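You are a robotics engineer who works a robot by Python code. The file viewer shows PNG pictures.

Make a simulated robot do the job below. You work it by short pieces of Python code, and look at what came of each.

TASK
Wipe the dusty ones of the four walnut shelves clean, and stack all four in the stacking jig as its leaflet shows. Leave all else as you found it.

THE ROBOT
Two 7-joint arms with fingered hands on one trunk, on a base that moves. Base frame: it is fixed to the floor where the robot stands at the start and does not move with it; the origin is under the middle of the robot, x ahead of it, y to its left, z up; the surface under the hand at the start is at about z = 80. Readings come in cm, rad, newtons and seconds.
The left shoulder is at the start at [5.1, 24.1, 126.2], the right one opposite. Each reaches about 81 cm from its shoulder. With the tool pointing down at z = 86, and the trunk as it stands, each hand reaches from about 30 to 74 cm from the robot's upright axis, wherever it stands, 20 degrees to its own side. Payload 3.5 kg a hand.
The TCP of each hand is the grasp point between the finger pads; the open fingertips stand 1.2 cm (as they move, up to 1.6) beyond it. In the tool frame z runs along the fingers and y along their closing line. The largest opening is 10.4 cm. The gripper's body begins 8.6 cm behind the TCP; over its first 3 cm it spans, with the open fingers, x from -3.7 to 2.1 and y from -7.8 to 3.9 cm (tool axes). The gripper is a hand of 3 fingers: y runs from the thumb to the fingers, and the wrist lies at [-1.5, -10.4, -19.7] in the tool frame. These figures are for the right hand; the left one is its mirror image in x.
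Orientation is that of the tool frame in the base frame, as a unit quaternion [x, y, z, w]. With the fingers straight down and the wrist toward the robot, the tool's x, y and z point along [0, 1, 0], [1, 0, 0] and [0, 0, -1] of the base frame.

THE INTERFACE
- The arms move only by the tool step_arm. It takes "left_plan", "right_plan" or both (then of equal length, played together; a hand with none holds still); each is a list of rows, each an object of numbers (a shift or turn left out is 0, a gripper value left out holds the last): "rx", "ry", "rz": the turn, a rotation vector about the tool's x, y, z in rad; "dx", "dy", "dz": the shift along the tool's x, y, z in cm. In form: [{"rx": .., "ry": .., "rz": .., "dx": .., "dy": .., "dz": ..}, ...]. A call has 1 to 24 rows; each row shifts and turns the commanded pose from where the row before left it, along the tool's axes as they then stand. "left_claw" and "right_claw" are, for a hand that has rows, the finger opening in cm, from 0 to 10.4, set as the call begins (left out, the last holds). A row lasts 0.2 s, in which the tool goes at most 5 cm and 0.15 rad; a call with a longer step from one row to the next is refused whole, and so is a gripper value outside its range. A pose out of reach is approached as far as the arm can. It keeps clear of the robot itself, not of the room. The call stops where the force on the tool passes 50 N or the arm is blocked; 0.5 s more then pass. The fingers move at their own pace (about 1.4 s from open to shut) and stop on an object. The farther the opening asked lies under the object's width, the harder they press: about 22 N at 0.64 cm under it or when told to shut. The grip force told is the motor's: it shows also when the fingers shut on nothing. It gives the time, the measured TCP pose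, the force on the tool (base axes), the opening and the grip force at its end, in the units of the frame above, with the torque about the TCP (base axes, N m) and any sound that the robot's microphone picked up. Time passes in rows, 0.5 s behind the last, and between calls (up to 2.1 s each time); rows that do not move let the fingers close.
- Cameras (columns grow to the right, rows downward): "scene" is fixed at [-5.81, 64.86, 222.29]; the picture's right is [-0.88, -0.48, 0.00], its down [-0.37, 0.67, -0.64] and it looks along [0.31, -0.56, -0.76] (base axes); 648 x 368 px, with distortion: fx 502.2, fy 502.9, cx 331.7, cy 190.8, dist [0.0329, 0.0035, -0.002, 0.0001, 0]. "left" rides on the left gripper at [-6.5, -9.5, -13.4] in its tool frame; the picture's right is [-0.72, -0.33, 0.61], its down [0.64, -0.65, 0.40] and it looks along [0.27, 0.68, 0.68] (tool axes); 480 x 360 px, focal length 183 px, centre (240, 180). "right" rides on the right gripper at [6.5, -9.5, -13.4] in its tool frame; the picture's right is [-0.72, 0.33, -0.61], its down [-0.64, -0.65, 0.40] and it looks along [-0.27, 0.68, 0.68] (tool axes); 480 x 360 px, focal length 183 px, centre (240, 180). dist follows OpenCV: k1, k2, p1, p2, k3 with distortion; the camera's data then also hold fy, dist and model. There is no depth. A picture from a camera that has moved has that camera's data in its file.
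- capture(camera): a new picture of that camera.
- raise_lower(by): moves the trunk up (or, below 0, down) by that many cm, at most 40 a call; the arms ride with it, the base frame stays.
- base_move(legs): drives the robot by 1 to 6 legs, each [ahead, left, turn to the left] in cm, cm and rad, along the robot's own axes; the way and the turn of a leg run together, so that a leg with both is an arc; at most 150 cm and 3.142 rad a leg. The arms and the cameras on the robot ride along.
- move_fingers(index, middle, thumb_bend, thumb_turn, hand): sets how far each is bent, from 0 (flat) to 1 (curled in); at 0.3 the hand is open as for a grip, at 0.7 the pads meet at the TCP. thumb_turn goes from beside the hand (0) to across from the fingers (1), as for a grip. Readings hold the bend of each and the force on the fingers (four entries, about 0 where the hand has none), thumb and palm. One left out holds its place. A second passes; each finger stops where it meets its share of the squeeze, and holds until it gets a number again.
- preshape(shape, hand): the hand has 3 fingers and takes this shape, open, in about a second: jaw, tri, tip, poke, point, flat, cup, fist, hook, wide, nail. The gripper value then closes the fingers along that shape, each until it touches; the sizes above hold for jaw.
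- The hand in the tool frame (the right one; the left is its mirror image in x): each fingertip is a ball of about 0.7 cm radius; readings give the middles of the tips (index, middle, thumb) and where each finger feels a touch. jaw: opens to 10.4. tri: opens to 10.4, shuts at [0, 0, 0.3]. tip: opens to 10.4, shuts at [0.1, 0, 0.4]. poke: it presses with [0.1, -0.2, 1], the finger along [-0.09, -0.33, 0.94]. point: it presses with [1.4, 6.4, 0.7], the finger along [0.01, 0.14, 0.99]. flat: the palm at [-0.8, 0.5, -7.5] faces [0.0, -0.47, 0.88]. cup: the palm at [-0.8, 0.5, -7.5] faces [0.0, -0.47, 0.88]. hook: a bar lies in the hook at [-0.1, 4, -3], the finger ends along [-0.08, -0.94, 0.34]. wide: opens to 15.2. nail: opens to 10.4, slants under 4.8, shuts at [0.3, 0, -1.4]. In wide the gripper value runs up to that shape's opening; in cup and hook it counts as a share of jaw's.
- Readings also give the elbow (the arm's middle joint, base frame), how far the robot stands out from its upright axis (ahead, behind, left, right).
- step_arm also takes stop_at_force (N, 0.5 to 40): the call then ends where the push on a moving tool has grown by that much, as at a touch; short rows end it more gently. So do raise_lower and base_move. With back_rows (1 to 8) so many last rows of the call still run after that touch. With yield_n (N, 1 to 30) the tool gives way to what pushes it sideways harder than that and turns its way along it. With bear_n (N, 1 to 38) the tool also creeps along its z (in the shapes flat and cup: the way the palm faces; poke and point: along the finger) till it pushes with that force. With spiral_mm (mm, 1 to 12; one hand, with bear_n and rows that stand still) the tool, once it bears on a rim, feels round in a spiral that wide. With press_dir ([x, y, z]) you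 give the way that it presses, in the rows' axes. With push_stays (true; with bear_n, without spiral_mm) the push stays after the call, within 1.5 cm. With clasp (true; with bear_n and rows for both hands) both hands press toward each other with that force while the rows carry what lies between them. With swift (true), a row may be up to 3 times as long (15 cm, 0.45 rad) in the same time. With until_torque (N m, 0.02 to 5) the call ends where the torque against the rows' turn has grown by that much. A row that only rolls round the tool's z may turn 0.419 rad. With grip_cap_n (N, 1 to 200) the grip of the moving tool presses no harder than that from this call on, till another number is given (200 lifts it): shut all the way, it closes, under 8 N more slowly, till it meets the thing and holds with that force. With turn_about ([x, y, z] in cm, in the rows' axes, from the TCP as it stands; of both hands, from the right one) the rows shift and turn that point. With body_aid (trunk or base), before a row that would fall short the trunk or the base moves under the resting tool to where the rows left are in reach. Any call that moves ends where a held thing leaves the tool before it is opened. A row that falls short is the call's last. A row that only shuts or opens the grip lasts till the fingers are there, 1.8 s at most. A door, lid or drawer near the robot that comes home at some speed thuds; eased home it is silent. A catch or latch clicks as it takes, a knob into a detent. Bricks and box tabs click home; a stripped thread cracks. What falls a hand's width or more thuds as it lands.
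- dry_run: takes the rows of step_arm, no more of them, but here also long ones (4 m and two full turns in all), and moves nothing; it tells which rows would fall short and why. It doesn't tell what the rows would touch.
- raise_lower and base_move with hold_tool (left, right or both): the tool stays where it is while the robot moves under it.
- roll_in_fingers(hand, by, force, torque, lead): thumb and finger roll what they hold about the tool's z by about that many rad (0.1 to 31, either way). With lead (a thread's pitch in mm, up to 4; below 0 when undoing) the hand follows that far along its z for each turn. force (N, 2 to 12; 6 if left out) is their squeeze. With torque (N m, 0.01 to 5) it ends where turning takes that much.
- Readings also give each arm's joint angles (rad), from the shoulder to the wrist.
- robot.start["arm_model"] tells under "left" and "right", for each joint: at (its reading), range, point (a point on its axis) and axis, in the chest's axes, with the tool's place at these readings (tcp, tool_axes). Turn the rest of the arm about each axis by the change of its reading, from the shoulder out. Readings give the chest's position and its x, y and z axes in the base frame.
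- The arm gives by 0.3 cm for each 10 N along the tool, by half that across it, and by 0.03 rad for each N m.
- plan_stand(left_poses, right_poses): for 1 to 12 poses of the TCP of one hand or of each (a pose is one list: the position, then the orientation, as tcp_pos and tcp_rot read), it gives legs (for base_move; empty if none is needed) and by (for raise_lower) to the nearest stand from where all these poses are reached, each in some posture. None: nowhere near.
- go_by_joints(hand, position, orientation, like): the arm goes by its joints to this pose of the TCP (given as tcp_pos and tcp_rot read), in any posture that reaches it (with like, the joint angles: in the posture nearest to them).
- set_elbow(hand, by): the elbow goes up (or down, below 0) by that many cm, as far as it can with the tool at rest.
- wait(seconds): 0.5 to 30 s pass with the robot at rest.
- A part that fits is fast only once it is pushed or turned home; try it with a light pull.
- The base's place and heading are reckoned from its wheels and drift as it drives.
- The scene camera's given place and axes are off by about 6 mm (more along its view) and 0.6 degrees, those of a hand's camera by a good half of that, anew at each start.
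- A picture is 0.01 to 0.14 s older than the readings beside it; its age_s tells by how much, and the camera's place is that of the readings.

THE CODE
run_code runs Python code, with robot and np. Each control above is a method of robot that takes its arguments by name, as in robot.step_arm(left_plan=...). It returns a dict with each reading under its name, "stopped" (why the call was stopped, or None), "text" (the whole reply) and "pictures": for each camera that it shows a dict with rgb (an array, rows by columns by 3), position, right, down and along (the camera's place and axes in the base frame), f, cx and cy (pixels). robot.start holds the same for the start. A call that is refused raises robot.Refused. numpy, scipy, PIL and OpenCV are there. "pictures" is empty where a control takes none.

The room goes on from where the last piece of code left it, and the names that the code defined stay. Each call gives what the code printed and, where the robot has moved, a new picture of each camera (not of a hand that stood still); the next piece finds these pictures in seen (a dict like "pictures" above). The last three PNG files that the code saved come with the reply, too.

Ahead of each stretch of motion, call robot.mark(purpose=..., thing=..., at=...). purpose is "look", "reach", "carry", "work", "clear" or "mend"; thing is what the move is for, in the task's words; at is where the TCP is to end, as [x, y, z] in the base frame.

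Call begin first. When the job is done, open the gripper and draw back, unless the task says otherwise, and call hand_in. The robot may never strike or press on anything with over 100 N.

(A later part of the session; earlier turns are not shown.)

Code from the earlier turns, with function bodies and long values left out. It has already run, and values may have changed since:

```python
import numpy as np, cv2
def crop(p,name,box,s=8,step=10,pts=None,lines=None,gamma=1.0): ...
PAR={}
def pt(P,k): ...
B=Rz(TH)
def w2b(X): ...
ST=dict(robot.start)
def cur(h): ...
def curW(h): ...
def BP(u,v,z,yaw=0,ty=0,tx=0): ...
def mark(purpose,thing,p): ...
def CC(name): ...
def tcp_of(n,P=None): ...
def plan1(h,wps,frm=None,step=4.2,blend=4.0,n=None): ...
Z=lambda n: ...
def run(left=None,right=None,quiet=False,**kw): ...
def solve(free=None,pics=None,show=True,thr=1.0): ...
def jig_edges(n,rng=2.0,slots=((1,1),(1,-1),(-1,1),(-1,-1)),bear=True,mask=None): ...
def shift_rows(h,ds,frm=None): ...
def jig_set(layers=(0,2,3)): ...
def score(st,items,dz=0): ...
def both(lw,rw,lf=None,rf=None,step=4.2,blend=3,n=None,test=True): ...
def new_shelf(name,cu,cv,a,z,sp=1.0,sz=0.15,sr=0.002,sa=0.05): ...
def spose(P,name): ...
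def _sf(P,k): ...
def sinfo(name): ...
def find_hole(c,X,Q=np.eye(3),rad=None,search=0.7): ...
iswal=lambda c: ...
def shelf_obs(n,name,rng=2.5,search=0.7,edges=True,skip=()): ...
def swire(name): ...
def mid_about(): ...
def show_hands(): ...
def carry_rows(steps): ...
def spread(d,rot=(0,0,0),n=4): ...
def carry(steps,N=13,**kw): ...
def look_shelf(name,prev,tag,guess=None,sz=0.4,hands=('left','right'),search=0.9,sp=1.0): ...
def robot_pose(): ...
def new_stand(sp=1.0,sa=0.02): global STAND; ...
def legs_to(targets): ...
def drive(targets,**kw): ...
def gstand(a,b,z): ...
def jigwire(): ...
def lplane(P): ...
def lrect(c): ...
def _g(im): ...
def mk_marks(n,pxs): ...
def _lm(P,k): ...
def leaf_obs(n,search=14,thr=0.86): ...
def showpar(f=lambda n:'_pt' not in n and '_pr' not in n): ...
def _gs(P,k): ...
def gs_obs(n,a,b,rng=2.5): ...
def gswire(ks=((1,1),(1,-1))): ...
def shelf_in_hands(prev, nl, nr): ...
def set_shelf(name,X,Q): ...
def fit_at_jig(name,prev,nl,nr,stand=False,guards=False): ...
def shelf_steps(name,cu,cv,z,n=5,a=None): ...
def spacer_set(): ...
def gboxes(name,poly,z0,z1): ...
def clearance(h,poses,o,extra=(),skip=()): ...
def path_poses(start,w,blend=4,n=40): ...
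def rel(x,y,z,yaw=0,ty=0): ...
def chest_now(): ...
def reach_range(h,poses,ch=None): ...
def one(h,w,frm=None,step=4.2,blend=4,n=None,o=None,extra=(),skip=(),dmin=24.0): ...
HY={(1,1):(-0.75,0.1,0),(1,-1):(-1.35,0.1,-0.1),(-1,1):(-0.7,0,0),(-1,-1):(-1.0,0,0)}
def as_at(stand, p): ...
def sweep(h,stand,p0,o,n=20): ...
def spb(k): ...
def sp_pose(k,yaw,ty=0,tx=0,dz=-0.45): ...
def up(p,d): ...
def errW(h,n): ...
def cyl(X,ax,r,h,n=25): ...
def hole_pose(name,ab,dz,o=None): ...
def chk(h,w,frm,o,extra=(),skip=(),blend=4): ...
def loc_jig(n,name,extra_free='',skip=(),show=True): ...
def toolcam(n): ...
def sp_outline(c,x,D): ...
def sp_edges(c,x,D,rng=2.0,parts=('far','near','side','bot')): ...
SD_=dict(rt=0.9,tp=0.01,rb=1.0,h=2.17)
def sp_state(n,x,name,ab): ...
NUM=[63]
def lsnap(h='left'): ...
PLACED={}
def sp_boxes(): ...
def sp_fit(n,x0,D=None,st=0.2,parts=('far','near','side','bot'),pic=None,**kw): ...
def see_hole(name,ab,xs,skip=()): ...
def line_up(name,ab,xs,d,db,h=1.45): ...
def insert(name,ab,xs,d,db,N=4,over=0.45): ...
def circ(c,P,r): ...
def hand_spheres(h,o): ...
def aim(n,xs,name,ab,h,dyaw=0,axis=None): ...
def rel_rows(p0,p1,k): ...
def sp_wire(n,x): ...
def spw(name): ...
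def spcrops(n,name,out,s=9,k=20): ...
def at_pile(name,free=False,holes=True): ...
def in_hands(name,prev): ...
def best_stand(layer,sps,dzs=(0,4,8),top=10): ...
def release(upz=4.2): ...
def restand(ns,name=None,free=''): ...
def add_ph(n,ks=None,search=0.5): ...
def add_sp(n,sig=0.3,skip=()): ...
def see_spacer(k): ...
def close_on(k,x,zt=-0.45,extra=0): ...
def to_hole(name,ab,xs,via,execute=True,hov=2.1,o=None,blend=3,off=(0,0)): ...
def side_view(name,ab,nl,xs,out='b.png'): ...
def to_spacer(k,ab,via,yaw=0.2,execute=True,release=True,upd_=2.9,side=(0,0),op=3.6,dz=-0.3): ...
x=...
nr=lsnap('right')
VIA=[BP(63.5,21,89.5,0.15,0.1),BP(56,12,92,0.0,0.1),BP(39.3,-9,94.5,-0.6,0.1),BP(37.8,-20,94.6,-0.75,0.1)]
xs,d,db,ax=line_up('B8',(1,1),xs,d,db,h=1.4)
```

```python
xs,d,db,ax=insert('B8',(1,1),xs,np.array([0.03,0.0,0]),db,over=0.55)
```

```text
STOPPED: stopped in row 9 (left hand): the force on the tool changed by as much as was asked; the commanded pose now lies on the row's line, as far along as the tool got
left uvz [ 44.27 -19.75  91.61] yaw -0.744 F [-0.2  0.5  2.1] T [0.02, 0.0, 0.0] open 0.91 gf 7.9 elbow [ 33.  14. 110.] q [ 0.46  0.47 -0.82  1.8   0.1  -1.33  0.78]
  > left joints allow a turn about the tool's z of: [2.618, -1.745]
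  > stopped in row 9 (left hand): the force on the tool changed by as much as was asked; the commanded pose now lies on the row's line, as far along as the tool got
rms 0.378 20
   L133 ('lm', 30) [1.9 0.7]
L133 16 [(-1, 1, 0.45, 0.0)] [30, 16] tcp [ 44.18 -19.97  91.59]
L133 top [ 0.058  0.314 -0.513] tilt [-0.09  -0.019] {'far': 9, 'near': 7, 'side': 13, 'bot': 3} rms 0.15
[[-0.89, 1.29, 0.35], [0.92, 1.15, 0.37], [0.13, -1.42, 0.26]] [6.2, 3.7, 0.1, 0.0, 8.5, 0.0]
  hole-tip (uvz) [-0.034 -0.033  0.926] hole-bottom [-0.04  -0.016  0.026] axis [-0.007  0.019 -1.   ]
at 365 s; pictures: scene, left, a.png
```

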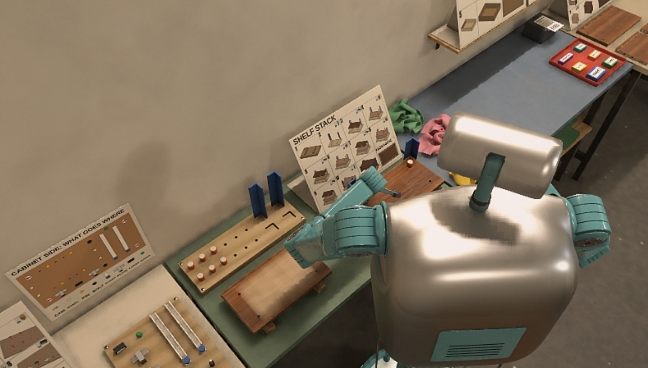

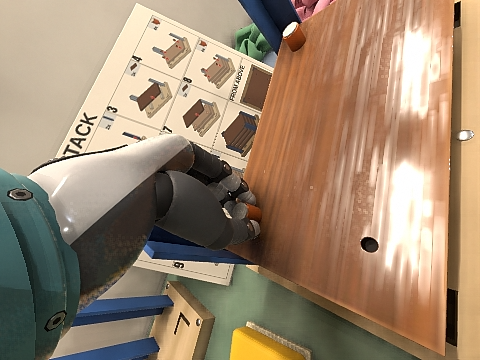

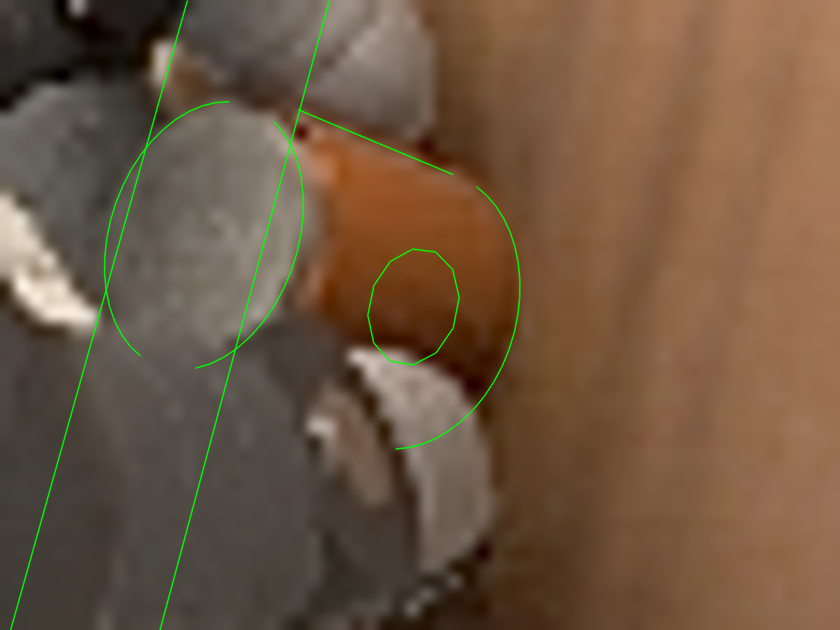

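```python
PLACED[(1,1,1)]=w2b(pt(PAR,('sf','B8','h',1,1)))
x=to_spacer((0,2),(-1,-1),[BP(37.3,-19.5,94.6,-0.75,0.1),BP(39,-9,94.2,-0.6,0.05),BP(55,21,90.5,0.1)],dz=-0.25)
```

```text
start (np.float64(1.29), 'spcP(1, 1, 1)', 1, 0)
reach (np.float64(29.5), np.float64(45.8)) clear (np.float64(1.27), 'spc02', 38, 6)
down (np.float64(0.67), 'board', 4, 0)
24 rows every row is in reach
left uvz [60.56 27.15 84.25] yaw 0.199 F [-0.1 -0.1  0.6] T [0.02, 0.01, 0.03] open 3.35 gf 0.0 elbow [ 32.  37. 122.] q [-0.41  1.2  -0.21  1.46  0.34 -0.62  1.53]
  > left joints allow a turn about the tool's z of: [1.396, -1.92]
L134 [(0, 2)] [(0, 4), (1, 5), (0, 3), (1, 4), (0, 5), (1, 3)]
L134 [(0, 2)] [(0, 4), (1, 5), (0, 3), (1, 4), (0, 5), (1, 3)]
rms 0.046 7
L134 top [ 0.334  0.057 -0.197] tilt [-0.002 -0.001] {'far': 21, 'near': 18, 'side': 10, 'bot': 17} rms 0.1
model [ 0.318  0.027 -0.197] tcp [60.45 26.98 84.37]
at 371 s; pictures: scene, left, a.png
```

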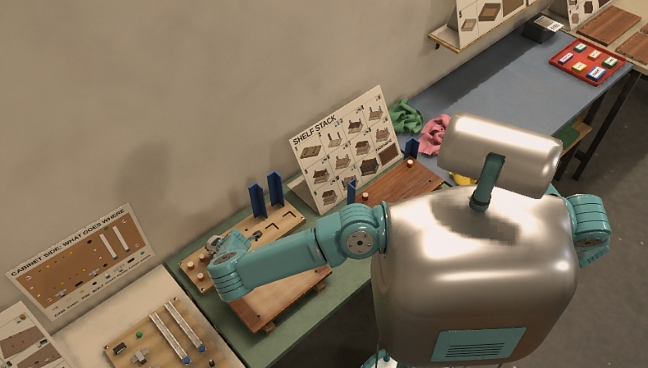

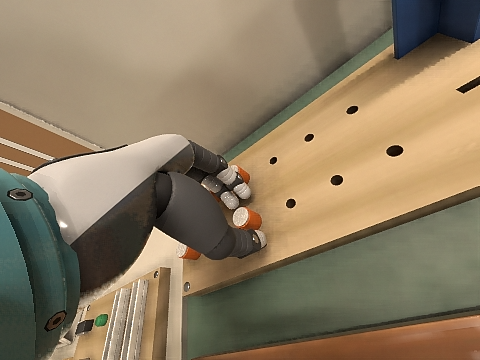

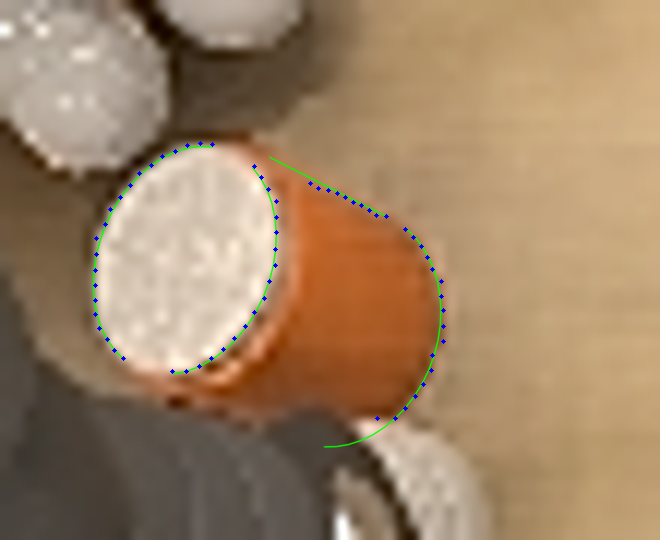

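```python
xs=close_on((0,2),x)
VIA=[BP(57.5,22,90.8,0.15),BP(38.8,-9,94.5,-0.6),BP(35.5,-30,94.8,-0.95)]
xs,d,db,ax=to_hole('B8',(-1,-1),xs,VIA,hov=2.3)
nl='L%d'%NUM[0];side_view('B8',(-1,-1),nl,xs)
```

```text
shift [ 0.34 -0.07  0.25]
left uvz [60.43 27.56 84.02] yaw 0.199 F [-0.1 -0.7 -0.9] T [-0.05, -0.02, 0.0] open 1.31 gf 4.6 elbow [ 31.  37. 123.] q [-0.42  1.2  -0.21  1.44  0.33 -0.6   1.53]
  > left joints allow a turn about the tool's z of: [1.396, -1.92]
L135 [] [(0, 4), (1, 5), (0, 3), (1, 4), (0, 5), (1, 3)]
model [-0.099  0.058 -0.57 ] expected z -0.45 [[-0.87, 1.17, 0.42], [0.79, 0.94, 0.33], [-0.09, -1.8, 0.36]] [1.3, 1.2, 0.0, 0.0, 2.4, 0.1]
L135 top [-0.076  0.041 -0.53 ] tilt [-0.016 -0.01 ] {'far': 20, 'near': 13, 'side': 12, 'bot': 14} rms 0.11
reach (np.float64(29.3), np.float64(52.6)) clear (np.float64(1.9), 'guard110', 23, 25)
shelf (np.float64(0.94), 'shelf', 39, 28) end (np.float64(5.07), 'spcP(1, 1, -1)', 1, 7)
24 rows every row is in reach
left uvz [ 34.77 -42.12  94.24] yaw -1.002 F [ 0.1 -0.7  0.6] T [0.04, 0.0, 0.0] open 1.17 gf 7.9 elbow [ 31.  -5. 115.] q [ 0.88 -0.07 -1.08  1.1   0.26 -1.11  0.74]
  > left joints allow a turn about the tool's z of: [1.047, -0.873]
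rms 0.451 3
   L136 ('lm', 29) [-1.  -0.2]
L136 2 [(-1, -1, 0.42, 0.01)] [0, 0] tcp [ 34.68 -42.11  94.22]
L136 top [-0.077  0.132 -0.53 ] tilt [ 0.039 -0.012] {'far': 14, 'near': 9, 'side': 14, 'bot': 11} rms 0.11
[[-0.84, 1.19, 0.42], [0.84, 1.01, 0.47], [0.1, -1.65, 0.34]] [5.8, 2.7, 0.0, 0.0, 7.4, 0.1]
  seen hole offset [ 0.013 -0.008  0.   ]
  hole-tip (uvz) [-0.197  0.118 -1.717] hole-bottom [-0.168  0.142 -2.616] axis [ 0.032  0.027 -0.999]
rms 0.114 6
R137 6 [] [0, 0] tcp [ 20.86 -42.54 101.84]
at 378 s; pictures: scene, left, a.png, b.png
```

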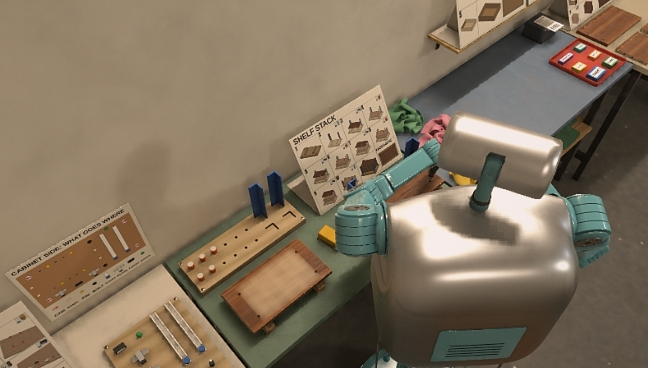

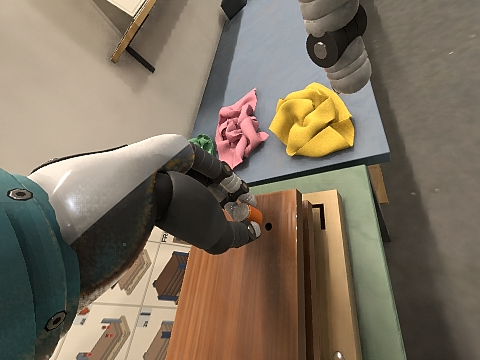

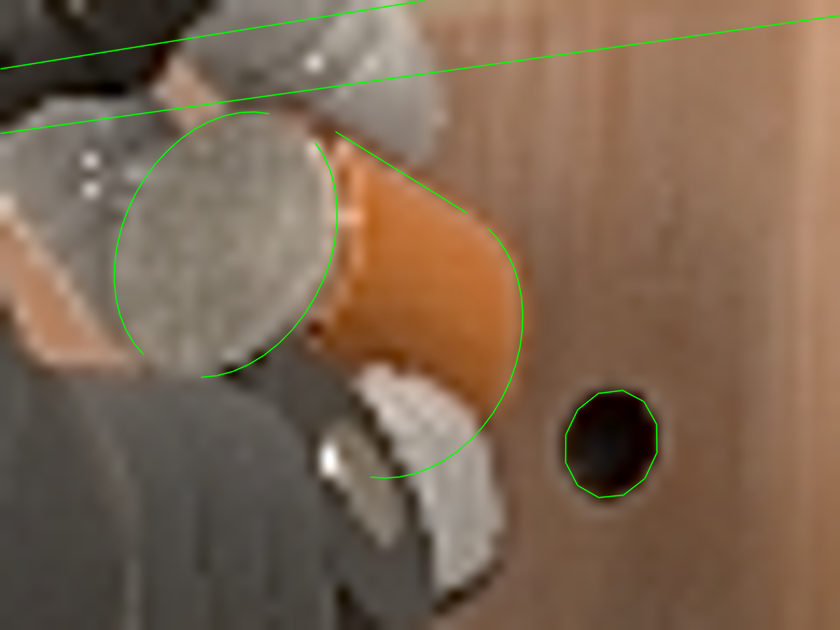

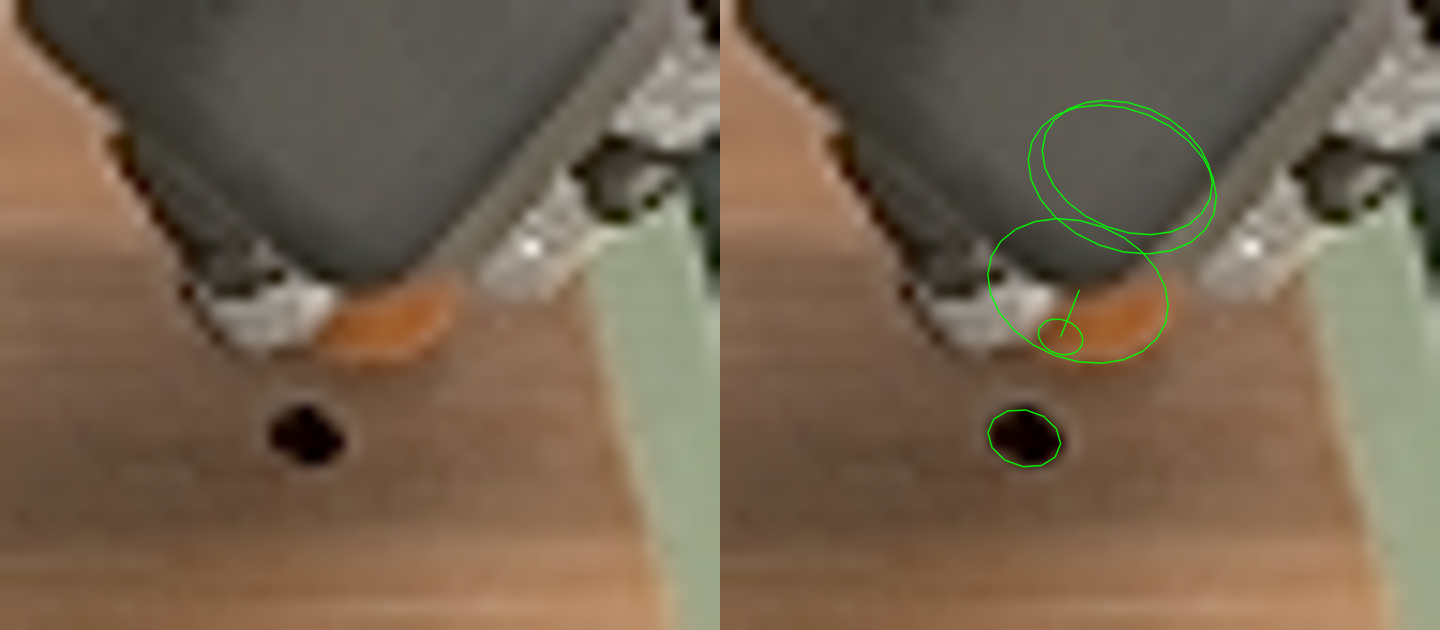

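```python
def see_hole(name,ab,xs,skip=()):
    n=lsnap();loc_jig(n,name,skip=skip,show=False)
    if ab[0]==-1: jig_edges(n,1.5,slots=((-1,1),(-1,-1)),bear=False);solve(n+'_p',[n]);print('  tcp',w2b(tcp_of(n)[0]).round(2))
    x,_=sp_fit(n,xs);print(ST['left_fingertips'],ST['left_finger forces'])
    crop(CC(n),'a.png',(225,195,285,240),s=14,step=0,gamma=0.7,lines=swire(name)[2:]+[[tcp_of(n)[0]+tcp_of(n)[1]@p for p,_ in v] for k,v in sp_outline(toolcam(n),x,SD_).items() if k!='side2'])
    return (x,)+sp_state(n,x,name,ab)
jig_edges(nl,1.5,slots=((-1,-1),),bear=False);solve(nl+'_p',[nl]);d,db,ax=sp_state(nl,xs,'B8',(-1,-1))
xs,d,db,ax=line_up('B8',(-1,-1),xs,d,db,h=1.5)
```

```text
rms 0.282 10
   L136 ('lm', 29) [-1.1 -0.2]
  seen hole offset [-0.013 -0.002  0.   ]
  hole-tip (uvz) [-0.156  0.106 -1.742] hole-bottom [-0.128  0.13  -2.641] axis [ 0.031  0.027 -0.999]
left uvz [ 34.35 -41.95  93.18] yaw -1.002 F [-0.1 -0.   0.2] T [0.0, 0.0, -0.04] open 1.17 gf 8.2 elbow [ 31.  -4. 115.] q [ 0.9  -0.06 -1.16  1.09  0.29 -1.07  0.8 ]
  > left joints allow a turn about the tool's z of: [1.047, -0.698]
L138 2 [] [0, 0] tcp [ 34.29 -41.93  93.16]
rms 0.086 8
  tcp [ 34.39 -41.92  93.11]
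L138 top [-0.08   0.132 -0.53 ] tilt [ 0.037 -0.021] {'far': 13, 'near': 9, 'side': 15, 'bot': 13} rms 0.11
[[-0.84, 1.19, 0.42], [0.84, 1.01, 0.47], [0.1, -1.65, 0.34]] [5.7, 2.6, 0.0, 0.0, 7.5, 0.1]
  hole-tip (uvz) [ 0.126 -0.076 -0.605] hole-bottom [ 0.146 -0.05  -1.505] axis [ 0.022  0.03  -0.999]
at 378 s; pictures: scene, left, a.png
```

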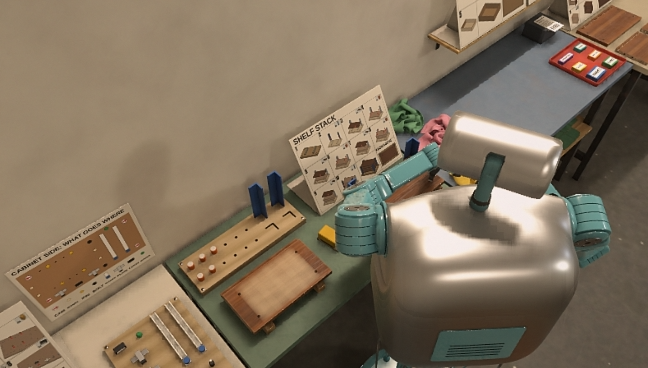

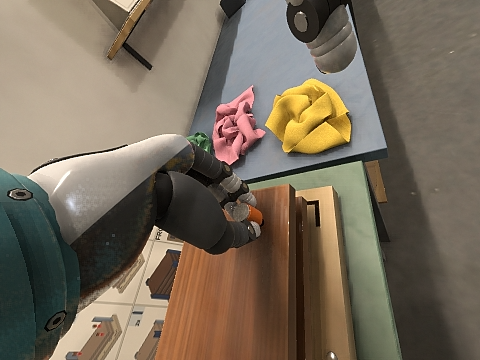

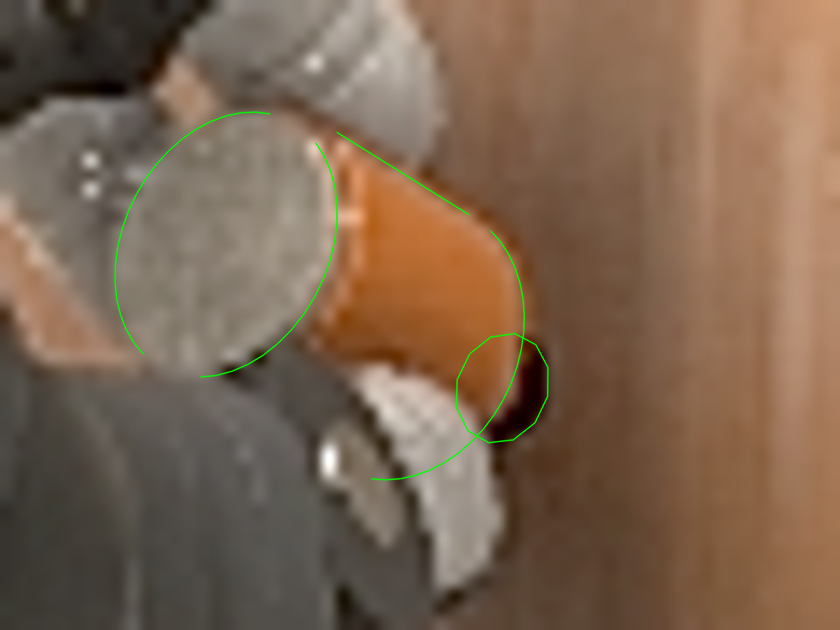

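```python
xs,d,db,ax=insert('B8',(-1,-1),xs,np.array([0.1,-0.06,0]),db,over=0.55)
```

```text
STOPPED: stopped in row 6 (left hand): the force on the tool changed by as much as was asked; the commanded pose now lies on the row's line, as far along as the tool got
left uvz [ 34.32 -42.09  92.56] yaw -1.002 F [-0.1  0.3  0.5] T [0.0, -0.03, 0.01] open 1.24 gf 7.8 elbow [ 32.  -5. 116.] q [ 0.96 -0.04 -1.29  1.06  0.37 -1.02  0.89]
  > left joints allow a turn about the tool's z of: [1.047, -0.698]
  > stopped in row 6 (left hand): the force on the tool changed by as much as was asked; the commanded pose now lies on the row's line, as far along as the tool got
L139 1 [] [0, 0] tcp [ 34.27 -42.11  92.54]
rms 0.097 7
  tcp [ 34.37 -42.11  92.51]
L139 top [-0.034  0.099 -0.53 ] tilt [ 0.021 -0.001] {'far': 9, 'near': 10, 'side': 14, 'bot': 14} rms 0.17
[[-0.86, 0.97, 0.4], [0.84, 1.01, 0.47], [0.1, -1.65, 0.34]] [6.3, 3.0, 0.0, 0.0, 7.8, 0.0]
  hole-tip (uvz) [ 0.138  0.134 -0.006] hole-bottom [ 0.154  0.139 -0.906] axis [ 0.018  0.005 -1.   ]
at 380 s; pictures: scene, left, a.png
```

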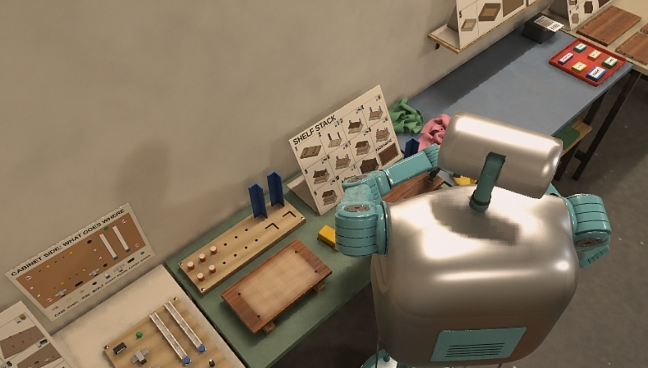

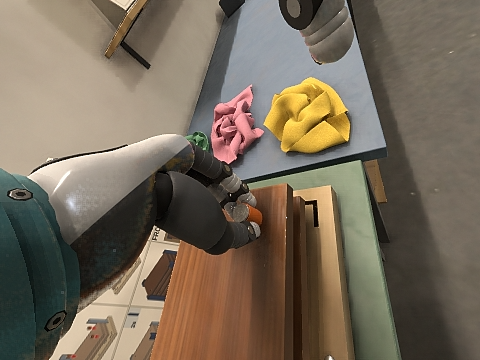

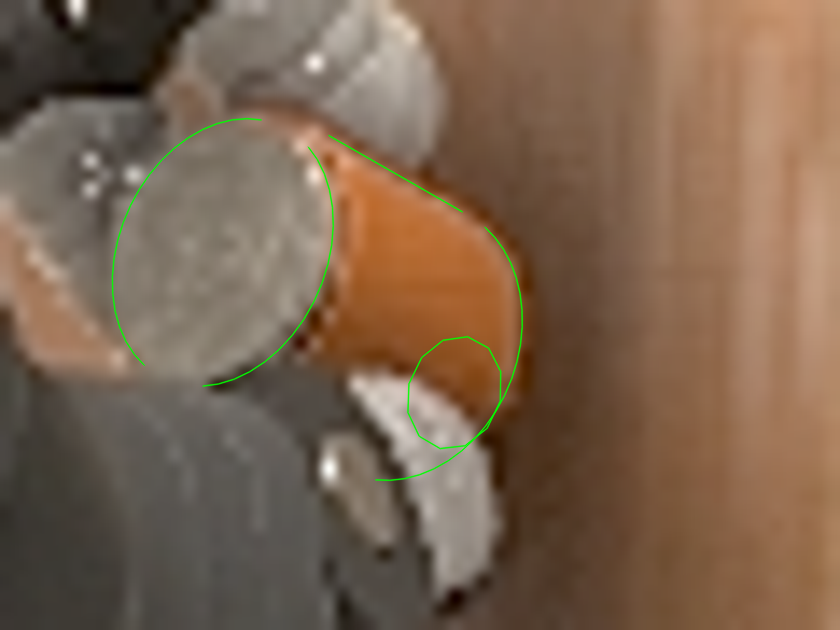

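```python
def retry(name,ab,xs,d):
    run(left=shift_rows('left',[(d[0],d[1],0.05),(0,0,-0.1)]+[(0,0,-0.22)]*6),stop_at_force=4)
    return see_hole(name,ab,xs,skip=(ab,))
xs,d,db,ax=retry('B8',(-1,-1),xs,(0.14,0.12))
```

```text
STOPPED: stopped in row 4 (left hand): the force on the tool changed by as much as was asked; the commanded pose now lies on the row's line, as far along as the tool got
left uvz [ 34.69 -41.93  92.52] yaw -1.0 F [ 0.1 -0.4  1.2] T [-0.02, -0.03, -0.01] open 1.24 gf 8.1 elbow [ 33.  -5. 117.] q [ 1.   -0.03 -1.36  1.06  0.41 -1.01  0.93]
  > left joints allow a turn about the tool's z of: [1.047, -0.873]
  > stopped in row 4 (left hand): the force on the tool changed by as much as was asked; the commanded pose now lies on the row's line, as far along as the tool got
L140 2 [] [0, 0] tcp [ 34.62 -41.92  92.5 ]
rms 0.102 9
  tcp [ 34.55 -41.91  92.53]
L140 top [-0.054  0.126 -0.53 ] tilt [ 0.038 -0.018] {'far': 11, 'near': 12, 'side': 13, 'bot': 13} rms 0.11
[[-0.86, 0.97, 0.4], [0.84, 1.01, 0.47], [0.1, -1.65, 0.34]] [6.2, 3.2, 0.0, 0.0, 8.0, 0.0]
  hole-tip (uvz) [-0.058 -0.107 -0.029] hole-bottom [-0.037 -0.081 -0.928] axis [ 0.023  0.029 -0.999]
at 381 s; pictures: scene, a.png
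```

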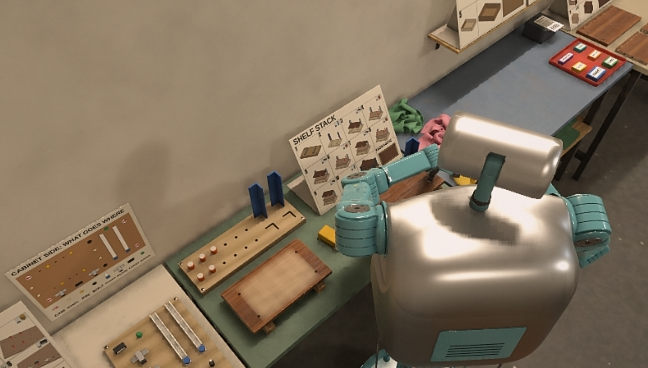

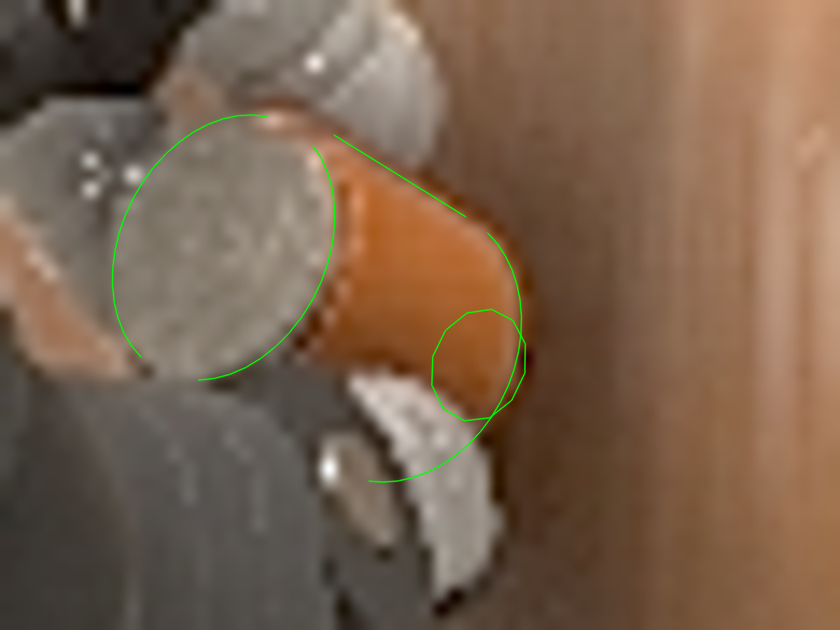

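```python
def slide_in(name,ab,xs,d,N=3,k=4,hold=5):
    r=run(left=shift_rows('left',[(d[0]/k,d[1]/k,0)]*k)+Z(hold),bear_n=N)
    return see_hole(name,ab,xs,skip=(ab,))
xs,d,db,ax=slide_in('B8',(-1,-1),xs,(-0.07,-0.13))
```

```text
left uvz [ 34.57 -42.03  91.86] yaw -1.002 F [-0.5  0.2 -1.2] T [-0.01, 0.0, -0.02] open 1.09 gf 8.1 elbow [ 32.  -5. 117.] q [ 0.99 -0.04 -1.36  1.03  0.4  -0.98  0.92]
  > left joints allow a turn about the tool's z of: [0.873, -0.698]
L141 1 [] [0, 0] tcp [ 34.54 -42.07  91.8 ]
rms 0.072 8
  tcp [ 34.48 -42.07  91.82]
L141 top [-0.074  0.071 -0.53 ] tilt [0.042 0.013] {'far': 17, 'near': 10, 'side': 14, 'bot': 12} rms 0.11
[[-0.86, 0.97, 0.4], [0.84, 1.01, 0.47], [0.03, -1.61, 0.37]] [6.0, 2.9, 0.0, 0.0, 7.1, 0.1]
  hole-tip (uvz) [-0.006  0.091  0.677] hole-bottom [ 0.033  0.095 -0.222] axis [ 0.044  0.004 -0.999]
at 384 s; pictures: scene, left, a.png
```

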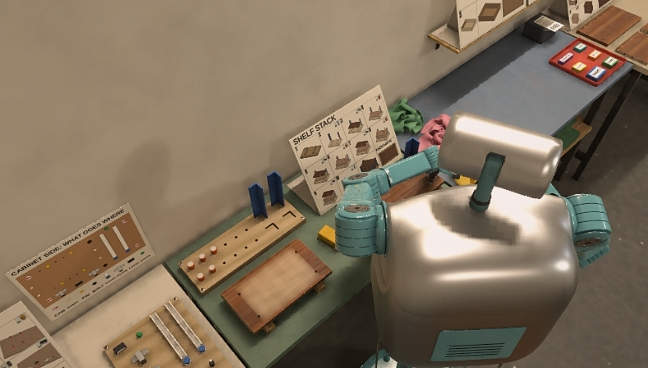

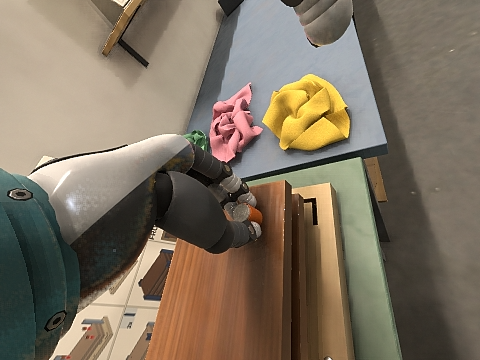

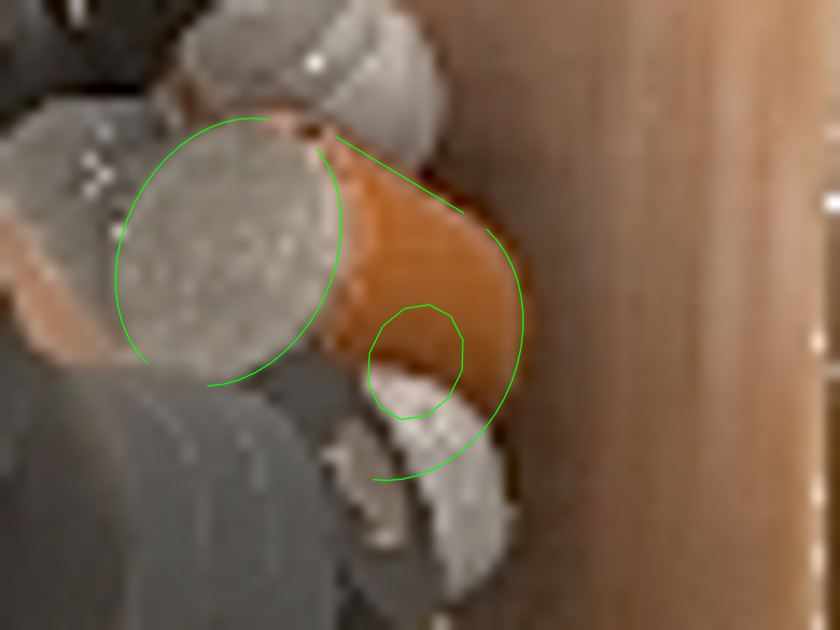

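```python
run(left=shift_rows('left',[(0,0.03,-0.18),(0,0,-0.18),(0,0,-0.18)]),stop_at_force=4)
xs,d,db,ax=see_hole('B8',(-1,-1),xs,skip=((-1,-1),))
assert abs(db[2])<0.15
PLACED[(1,-1,-1)]=w2b(pt(PAR,('sf','B8','h',-1,-1)))
x=to_spacer((1,2),(-1,1),[BP(35.5,-30,94.8,-0.95),BP(38.8,-9,94.2,-0.6),BP(58,22,90.5,0.1)],dz=-0.25)
nr=lsnap('right');loc_jig(nr,'B8',skip=((1,-1),(-1,-1),(1,1)));spcrops(nr,'B8','b.png',k=16,s=11)
```

```text
STOPPED: stopped in row 3 (left hand): the force on the tool changed by as much as was asked; the commanded pose now lies on the row's line, as far along as the tool got
left uvz [ 34.39 -42.03  91.66] yaw -1.002 F [0.4 0.1 1.6] T [0.01, 0.05, 0.0] open 1.09 gf 7.9 elbow [ 33.  -5. 118.] q [ 1.02 -0.03 -1.44  1.03  0.45 -0.96  0.98]
  > left joints allow a turn about the tool's z of: [0.698, -0.698]
  > stopped in row 3 (left hand): the force on the tool changed by as much as was asked; the commanded pose now lies on the row's line, as far along as the tool got
L142 1 [] [0, 0] tcp [ 34.34 -42.01  91.58]
rms 0.093 7
  tcp [ 34.4  -42.    91.55]
L142 top [-0.05   0.092 -0.53 ] tilt [0.023 0.004] {'far': 16, 'near': 10, 'side': 14, 'bot': 11} rms 0.1
[[-0.86, 0.97, 0.4], [0.96, 0.8, 0.4], [0.03, -1.61, 0.37]] [6.1, 2.8, 0.0, 0.0, 7.5, 0.1]
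  hole-tip (uvz) [0.105 0.035 0.949] hole-bottom [0.126 0.036 0.049] axis [ 0.023  0.002 -1.   ]
start (np.float64(1.33), 'spcP(1, -1, -1)', 1, 0)
reach (np.float64(29.5), np.float64(50.4)) clear (np.float64(1.27), 'spc12', 38, 6)
down (np.float64(0.67), 'board', 4, 0)
28 rows every row is in reach
left uvz [65.79 27.17 84.06] yaw 0.2 F [-0.7 -0.4  0.3] T [-0.03, 0.02, -0.04] open 3.58 gf 0.0 elbow [ 38.  32. 125.] q [ 0.59  1.31 -1.45  1.18  0.46 -0.4   1.79]
  > left joints allow a turn about the tool's z of: [1.047, -1.396]
L143 [(0, 1), (1, 2)] [(0, 4), (1, 5), (0, 3), (1, 4), (0, 2), (1, 3)]
L143 [(0, 1), (1, 2)] [(0, 4), (1, 5), (0, 3), (1, 4), (0, 2), (1, 3)]
rms 0.134 8
L143 top [ 0.189  0.26  -0.565] tilt [0.005 0.001] {'far': 21, 'near': 18, 'side': 8, 'bot': 22} rms 0.11
model [ 0.183  0.234 -0.565] tcp [65.82 27.05 84.01]
rms 0.266 17
   R144 ('lm', 19) [1.1 0.5]
R144 16 [] [0, 8] tcp [ 20.84 -42.54 101.87]
at 392 s; pictures: scene, left, a.png, b.png
```

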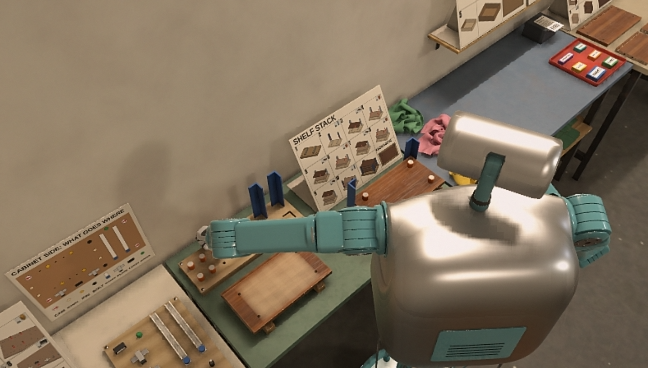

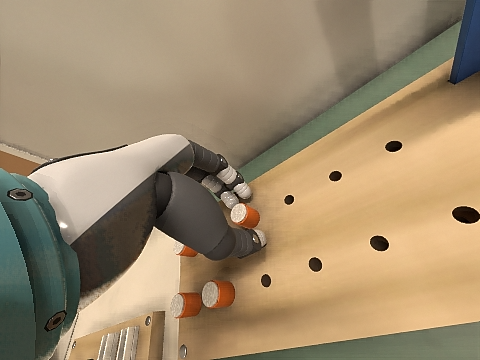

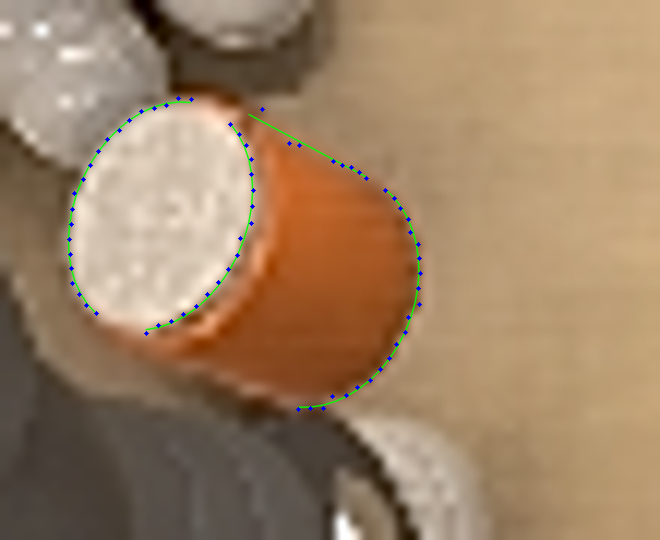

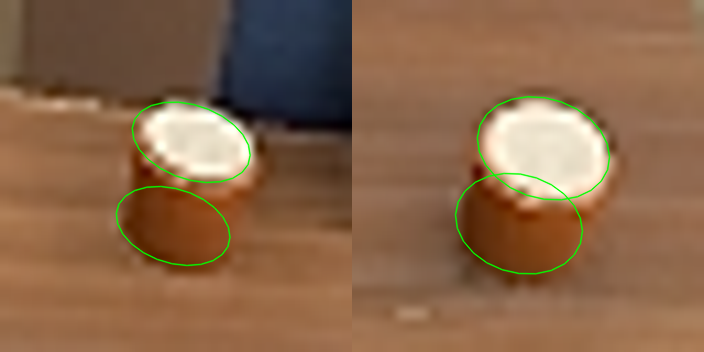

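```python
xs=close_on((1,2),x)
VIA=[BP(63.5,24.5,89.7,0.15),BP(55,14,92,0.0),BP(39,-8,95,-0.55)]
xs,d,db,ax=to_hole('B8',(-1,1),xs,VIA,hov=2.1)
```

```text
shift [ 0.2   0.13 -0.11]
left uvz [65.95 27.47 83.99] yaw 0.2 F [0.4 0.3 0.6] T [0.02, -0.07, -0.02] open 1.28 gf 5.5 elbow [ 38.  32. 125.] q [ 0.59  1.32 -1.45  1.18  0.47 -0.4   1.78]
  > left joints allow a turn about the tool's z of: [1.047, -1.396]
L145 [(0, 1)] [(0, 4), (1, 5), (0, 3), (1, 4), (0, 2), (1, 3)]
model [-0.017  0.161 -0.491] expected z -0.45 [[-0.85, 1.16, 0.38], [0.9, 1.33, 0.32], [0.06, -1.42, 0.27]] [2.8, 1.0, 0.0, 0.1, 4.0, 0.1]
L145 top [-0.013  0.169 -0.477] tilt [ 0.011 -0.003] {'far': 21, 'near': 11, 'side': 10, 'bot': 13} rms 0.09
reach (np.float64(28.8), np.float64(50.0)) clear (np.float64(2.89), 'guard110', 33, 25)
shelf (np.float64(0.8), 'shelf', 39, 28) end (np.float64(4.54), 'spcP(1, 1, 1)', 1, 25)
18 rows every row is in reach
left uvz [ 34.46 -19.81  93.6 ] yaw -0.695 F [0.7 0.  0.2] T [-0.01, -0.01, 0.03] open 1.16 gf 8.5 elbow [ 40.  13. 116.] q [ 0.84  0.6  -1.47  2.05  0.21 -1.46  1.46]
  > left joints allow a turn about the tool's z of: [1.222, -1.571]
L146 16 [(-1, 1, 0.44, 0.06)] [0, 23] tcp [ 34.47 -19.89  93.59]
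rms 0.122 29
  tcp [ 34.46 -19.84  93.62]
L146 top [-0.042  0.304 -0.477] tilt [ 0.043 -0.053] {'far': 19, 'near': 10, 'side': 13, 'bot': 11} rms 0.11
[[-0.85, 1.16, 0.38], [0.87, 1.2, 0.24], [-0.04, -1.41, 0.35]] [6.1, 2.8, 0.0, 0.1, 8.1, 0.0]
  seen hole offset [0.003 0.069 0.   ]
  hole-tip (uvz) [ 0.133 -0.23  -1.072] hole-bottom [ 0.117 -0.166 -1.97 ] axis [-0.018  0.071 -0.997]
at 398 s; pictures: scene, left, a.png
```

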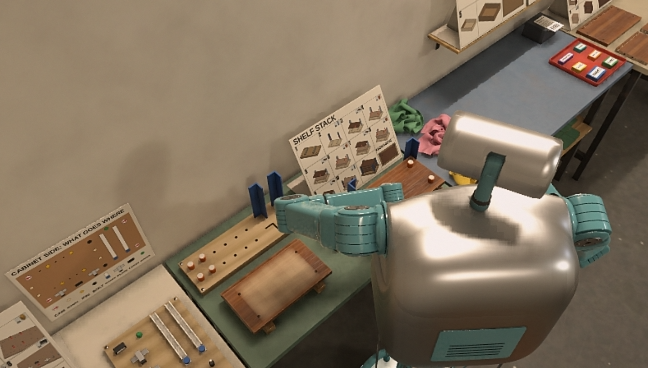

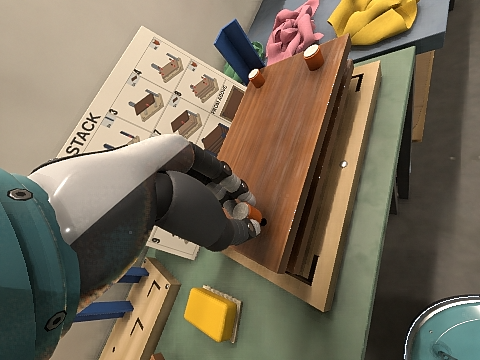

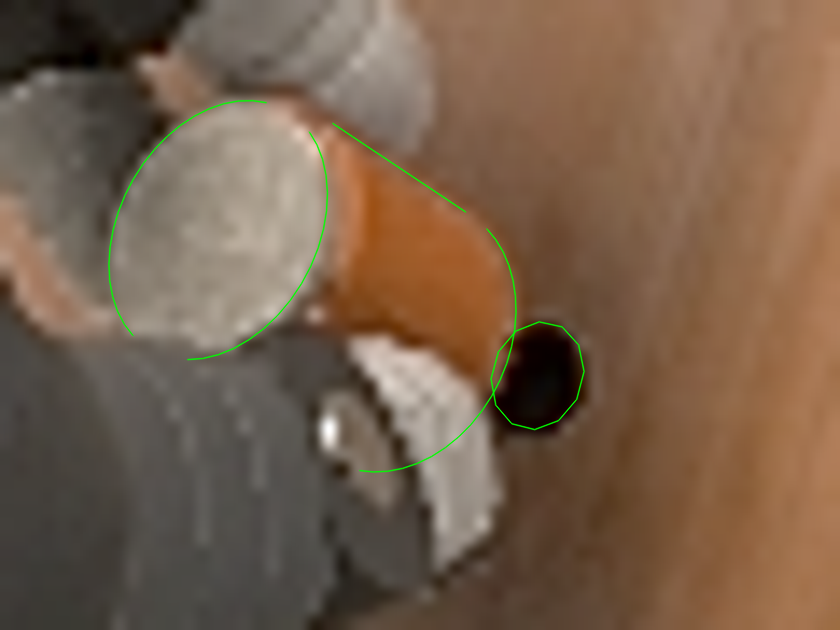

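```python
xs,d,db,ax=line_up('B8',(-1,1),xs,d+[-0.01,0.05,0],db,h=1.35)
```

```text
left uvz [ 34.63 -20.2   92.93] yaw -0.695 F [-0.   0.1  0. ] T [-0.02, 0.01, -0.01] open 1.19 gf 8.1 elbow [ 40.  13. 115.] q [ 0.83  0.59 -1.47  2.02  0.2  -1.44  1.46]
  > left joints allow a turn about the tool's z of: [1.222, -1.571]
L147 15 [] [0, 25] tcp [ 34.55 -20.18  93.05]
rms 0.144 27
  tcp [ 34.54 -20.18  93.09]
L147 top [ 0.006  0.27  -0.477] tilt [ 0.029 -0.028] {'far': 18, 'near': 9, 'side': 11, 'bot': 12} rms 0.11
[[-0.85, 1.16, 0.38], [0.87, 1.2, 0.24], [0.07, -1.45, 0.28]] [5.4, 2.8, 0.0, 0.0, 7.6, 0.0]
  hole-tip (uvz) [ 0.014  0.143 -0.533] hole-bottom [ 0.007  0.18  -1.432] axis [-0.008  0.041 -0.999]
at 399 s; pictures: scene, left, a.png
```

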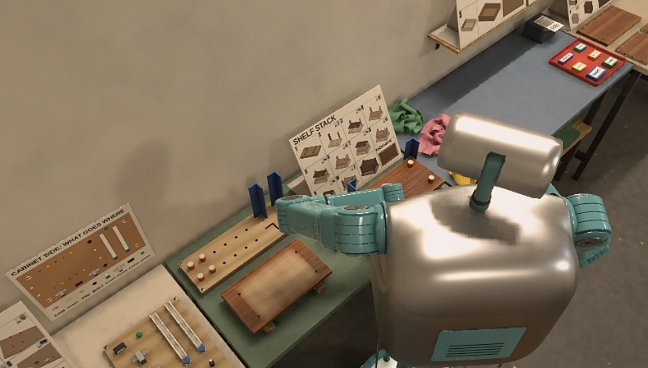

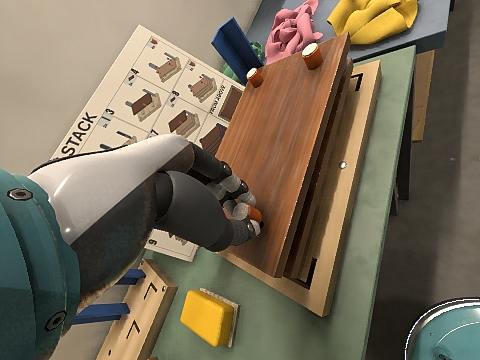

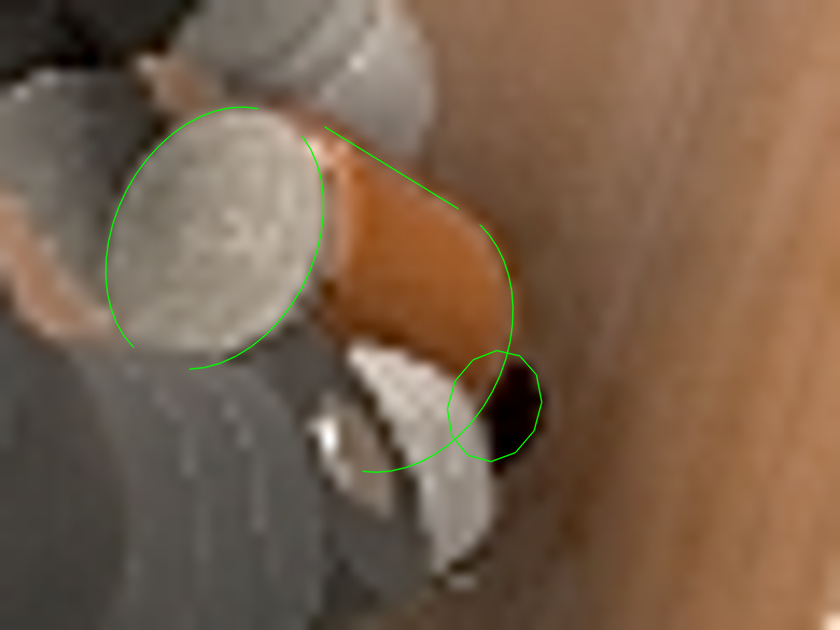

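```python
xs,d,db,ax=insert('B8',(-1,1),xs,np.array([0.0,0.12,0]),db,over=0.55)
```

```text
STOPPED: stopped in row 9 (left hand): the force on the tool changed by as much as was asked; the commanded pose now lies on the row's line, as far along as the tool got
left uvz [ 34.56 -19.98  91.55] yaw -0.695 F [ 0.8 -0.6  1.4] T [-0.01, -0.03, -0.03] open 1.21 gf 8.4 elbow [ 39.  12. 115.] q [ 0.81  0.58 -1.48  1.99  0.18 -1.41  1.46]
  > left joints allow a turn about the tool's z of: [1.222, -0.873]
  > stopped in row 9 (left hand): the force on the tool changed by as much as was asked; the commanded pose now lies on the row's line, as far along as the tool got
L148 16 [] [0, 29] tcp [ 34.55 -20.09  91.58]
rms 0.164 28
  tcp [ 34.5  -20.09  91.61]
L148 top [ 0.071  0.236 -0.477] tilt [0.008 0.009] {'far': 17, 'near': 11, 'side': 13, 'bot': 3} rms 0.1
[[-0.92, 1.16, 0.41], [0.81, 1.25, 0.36], [0.07, -1.45, 0.28]] [6.4, 2.5, 0.0, 0.0, 7.6, 0.1]
  hole-tip (uvz) [-0.003  0.11   0.952] hole-bottom [0.004 0.109 0.052] axis [ 0.007 -0.001 -1.   ]
at 401 s; pictures: scene, left, a.png
```

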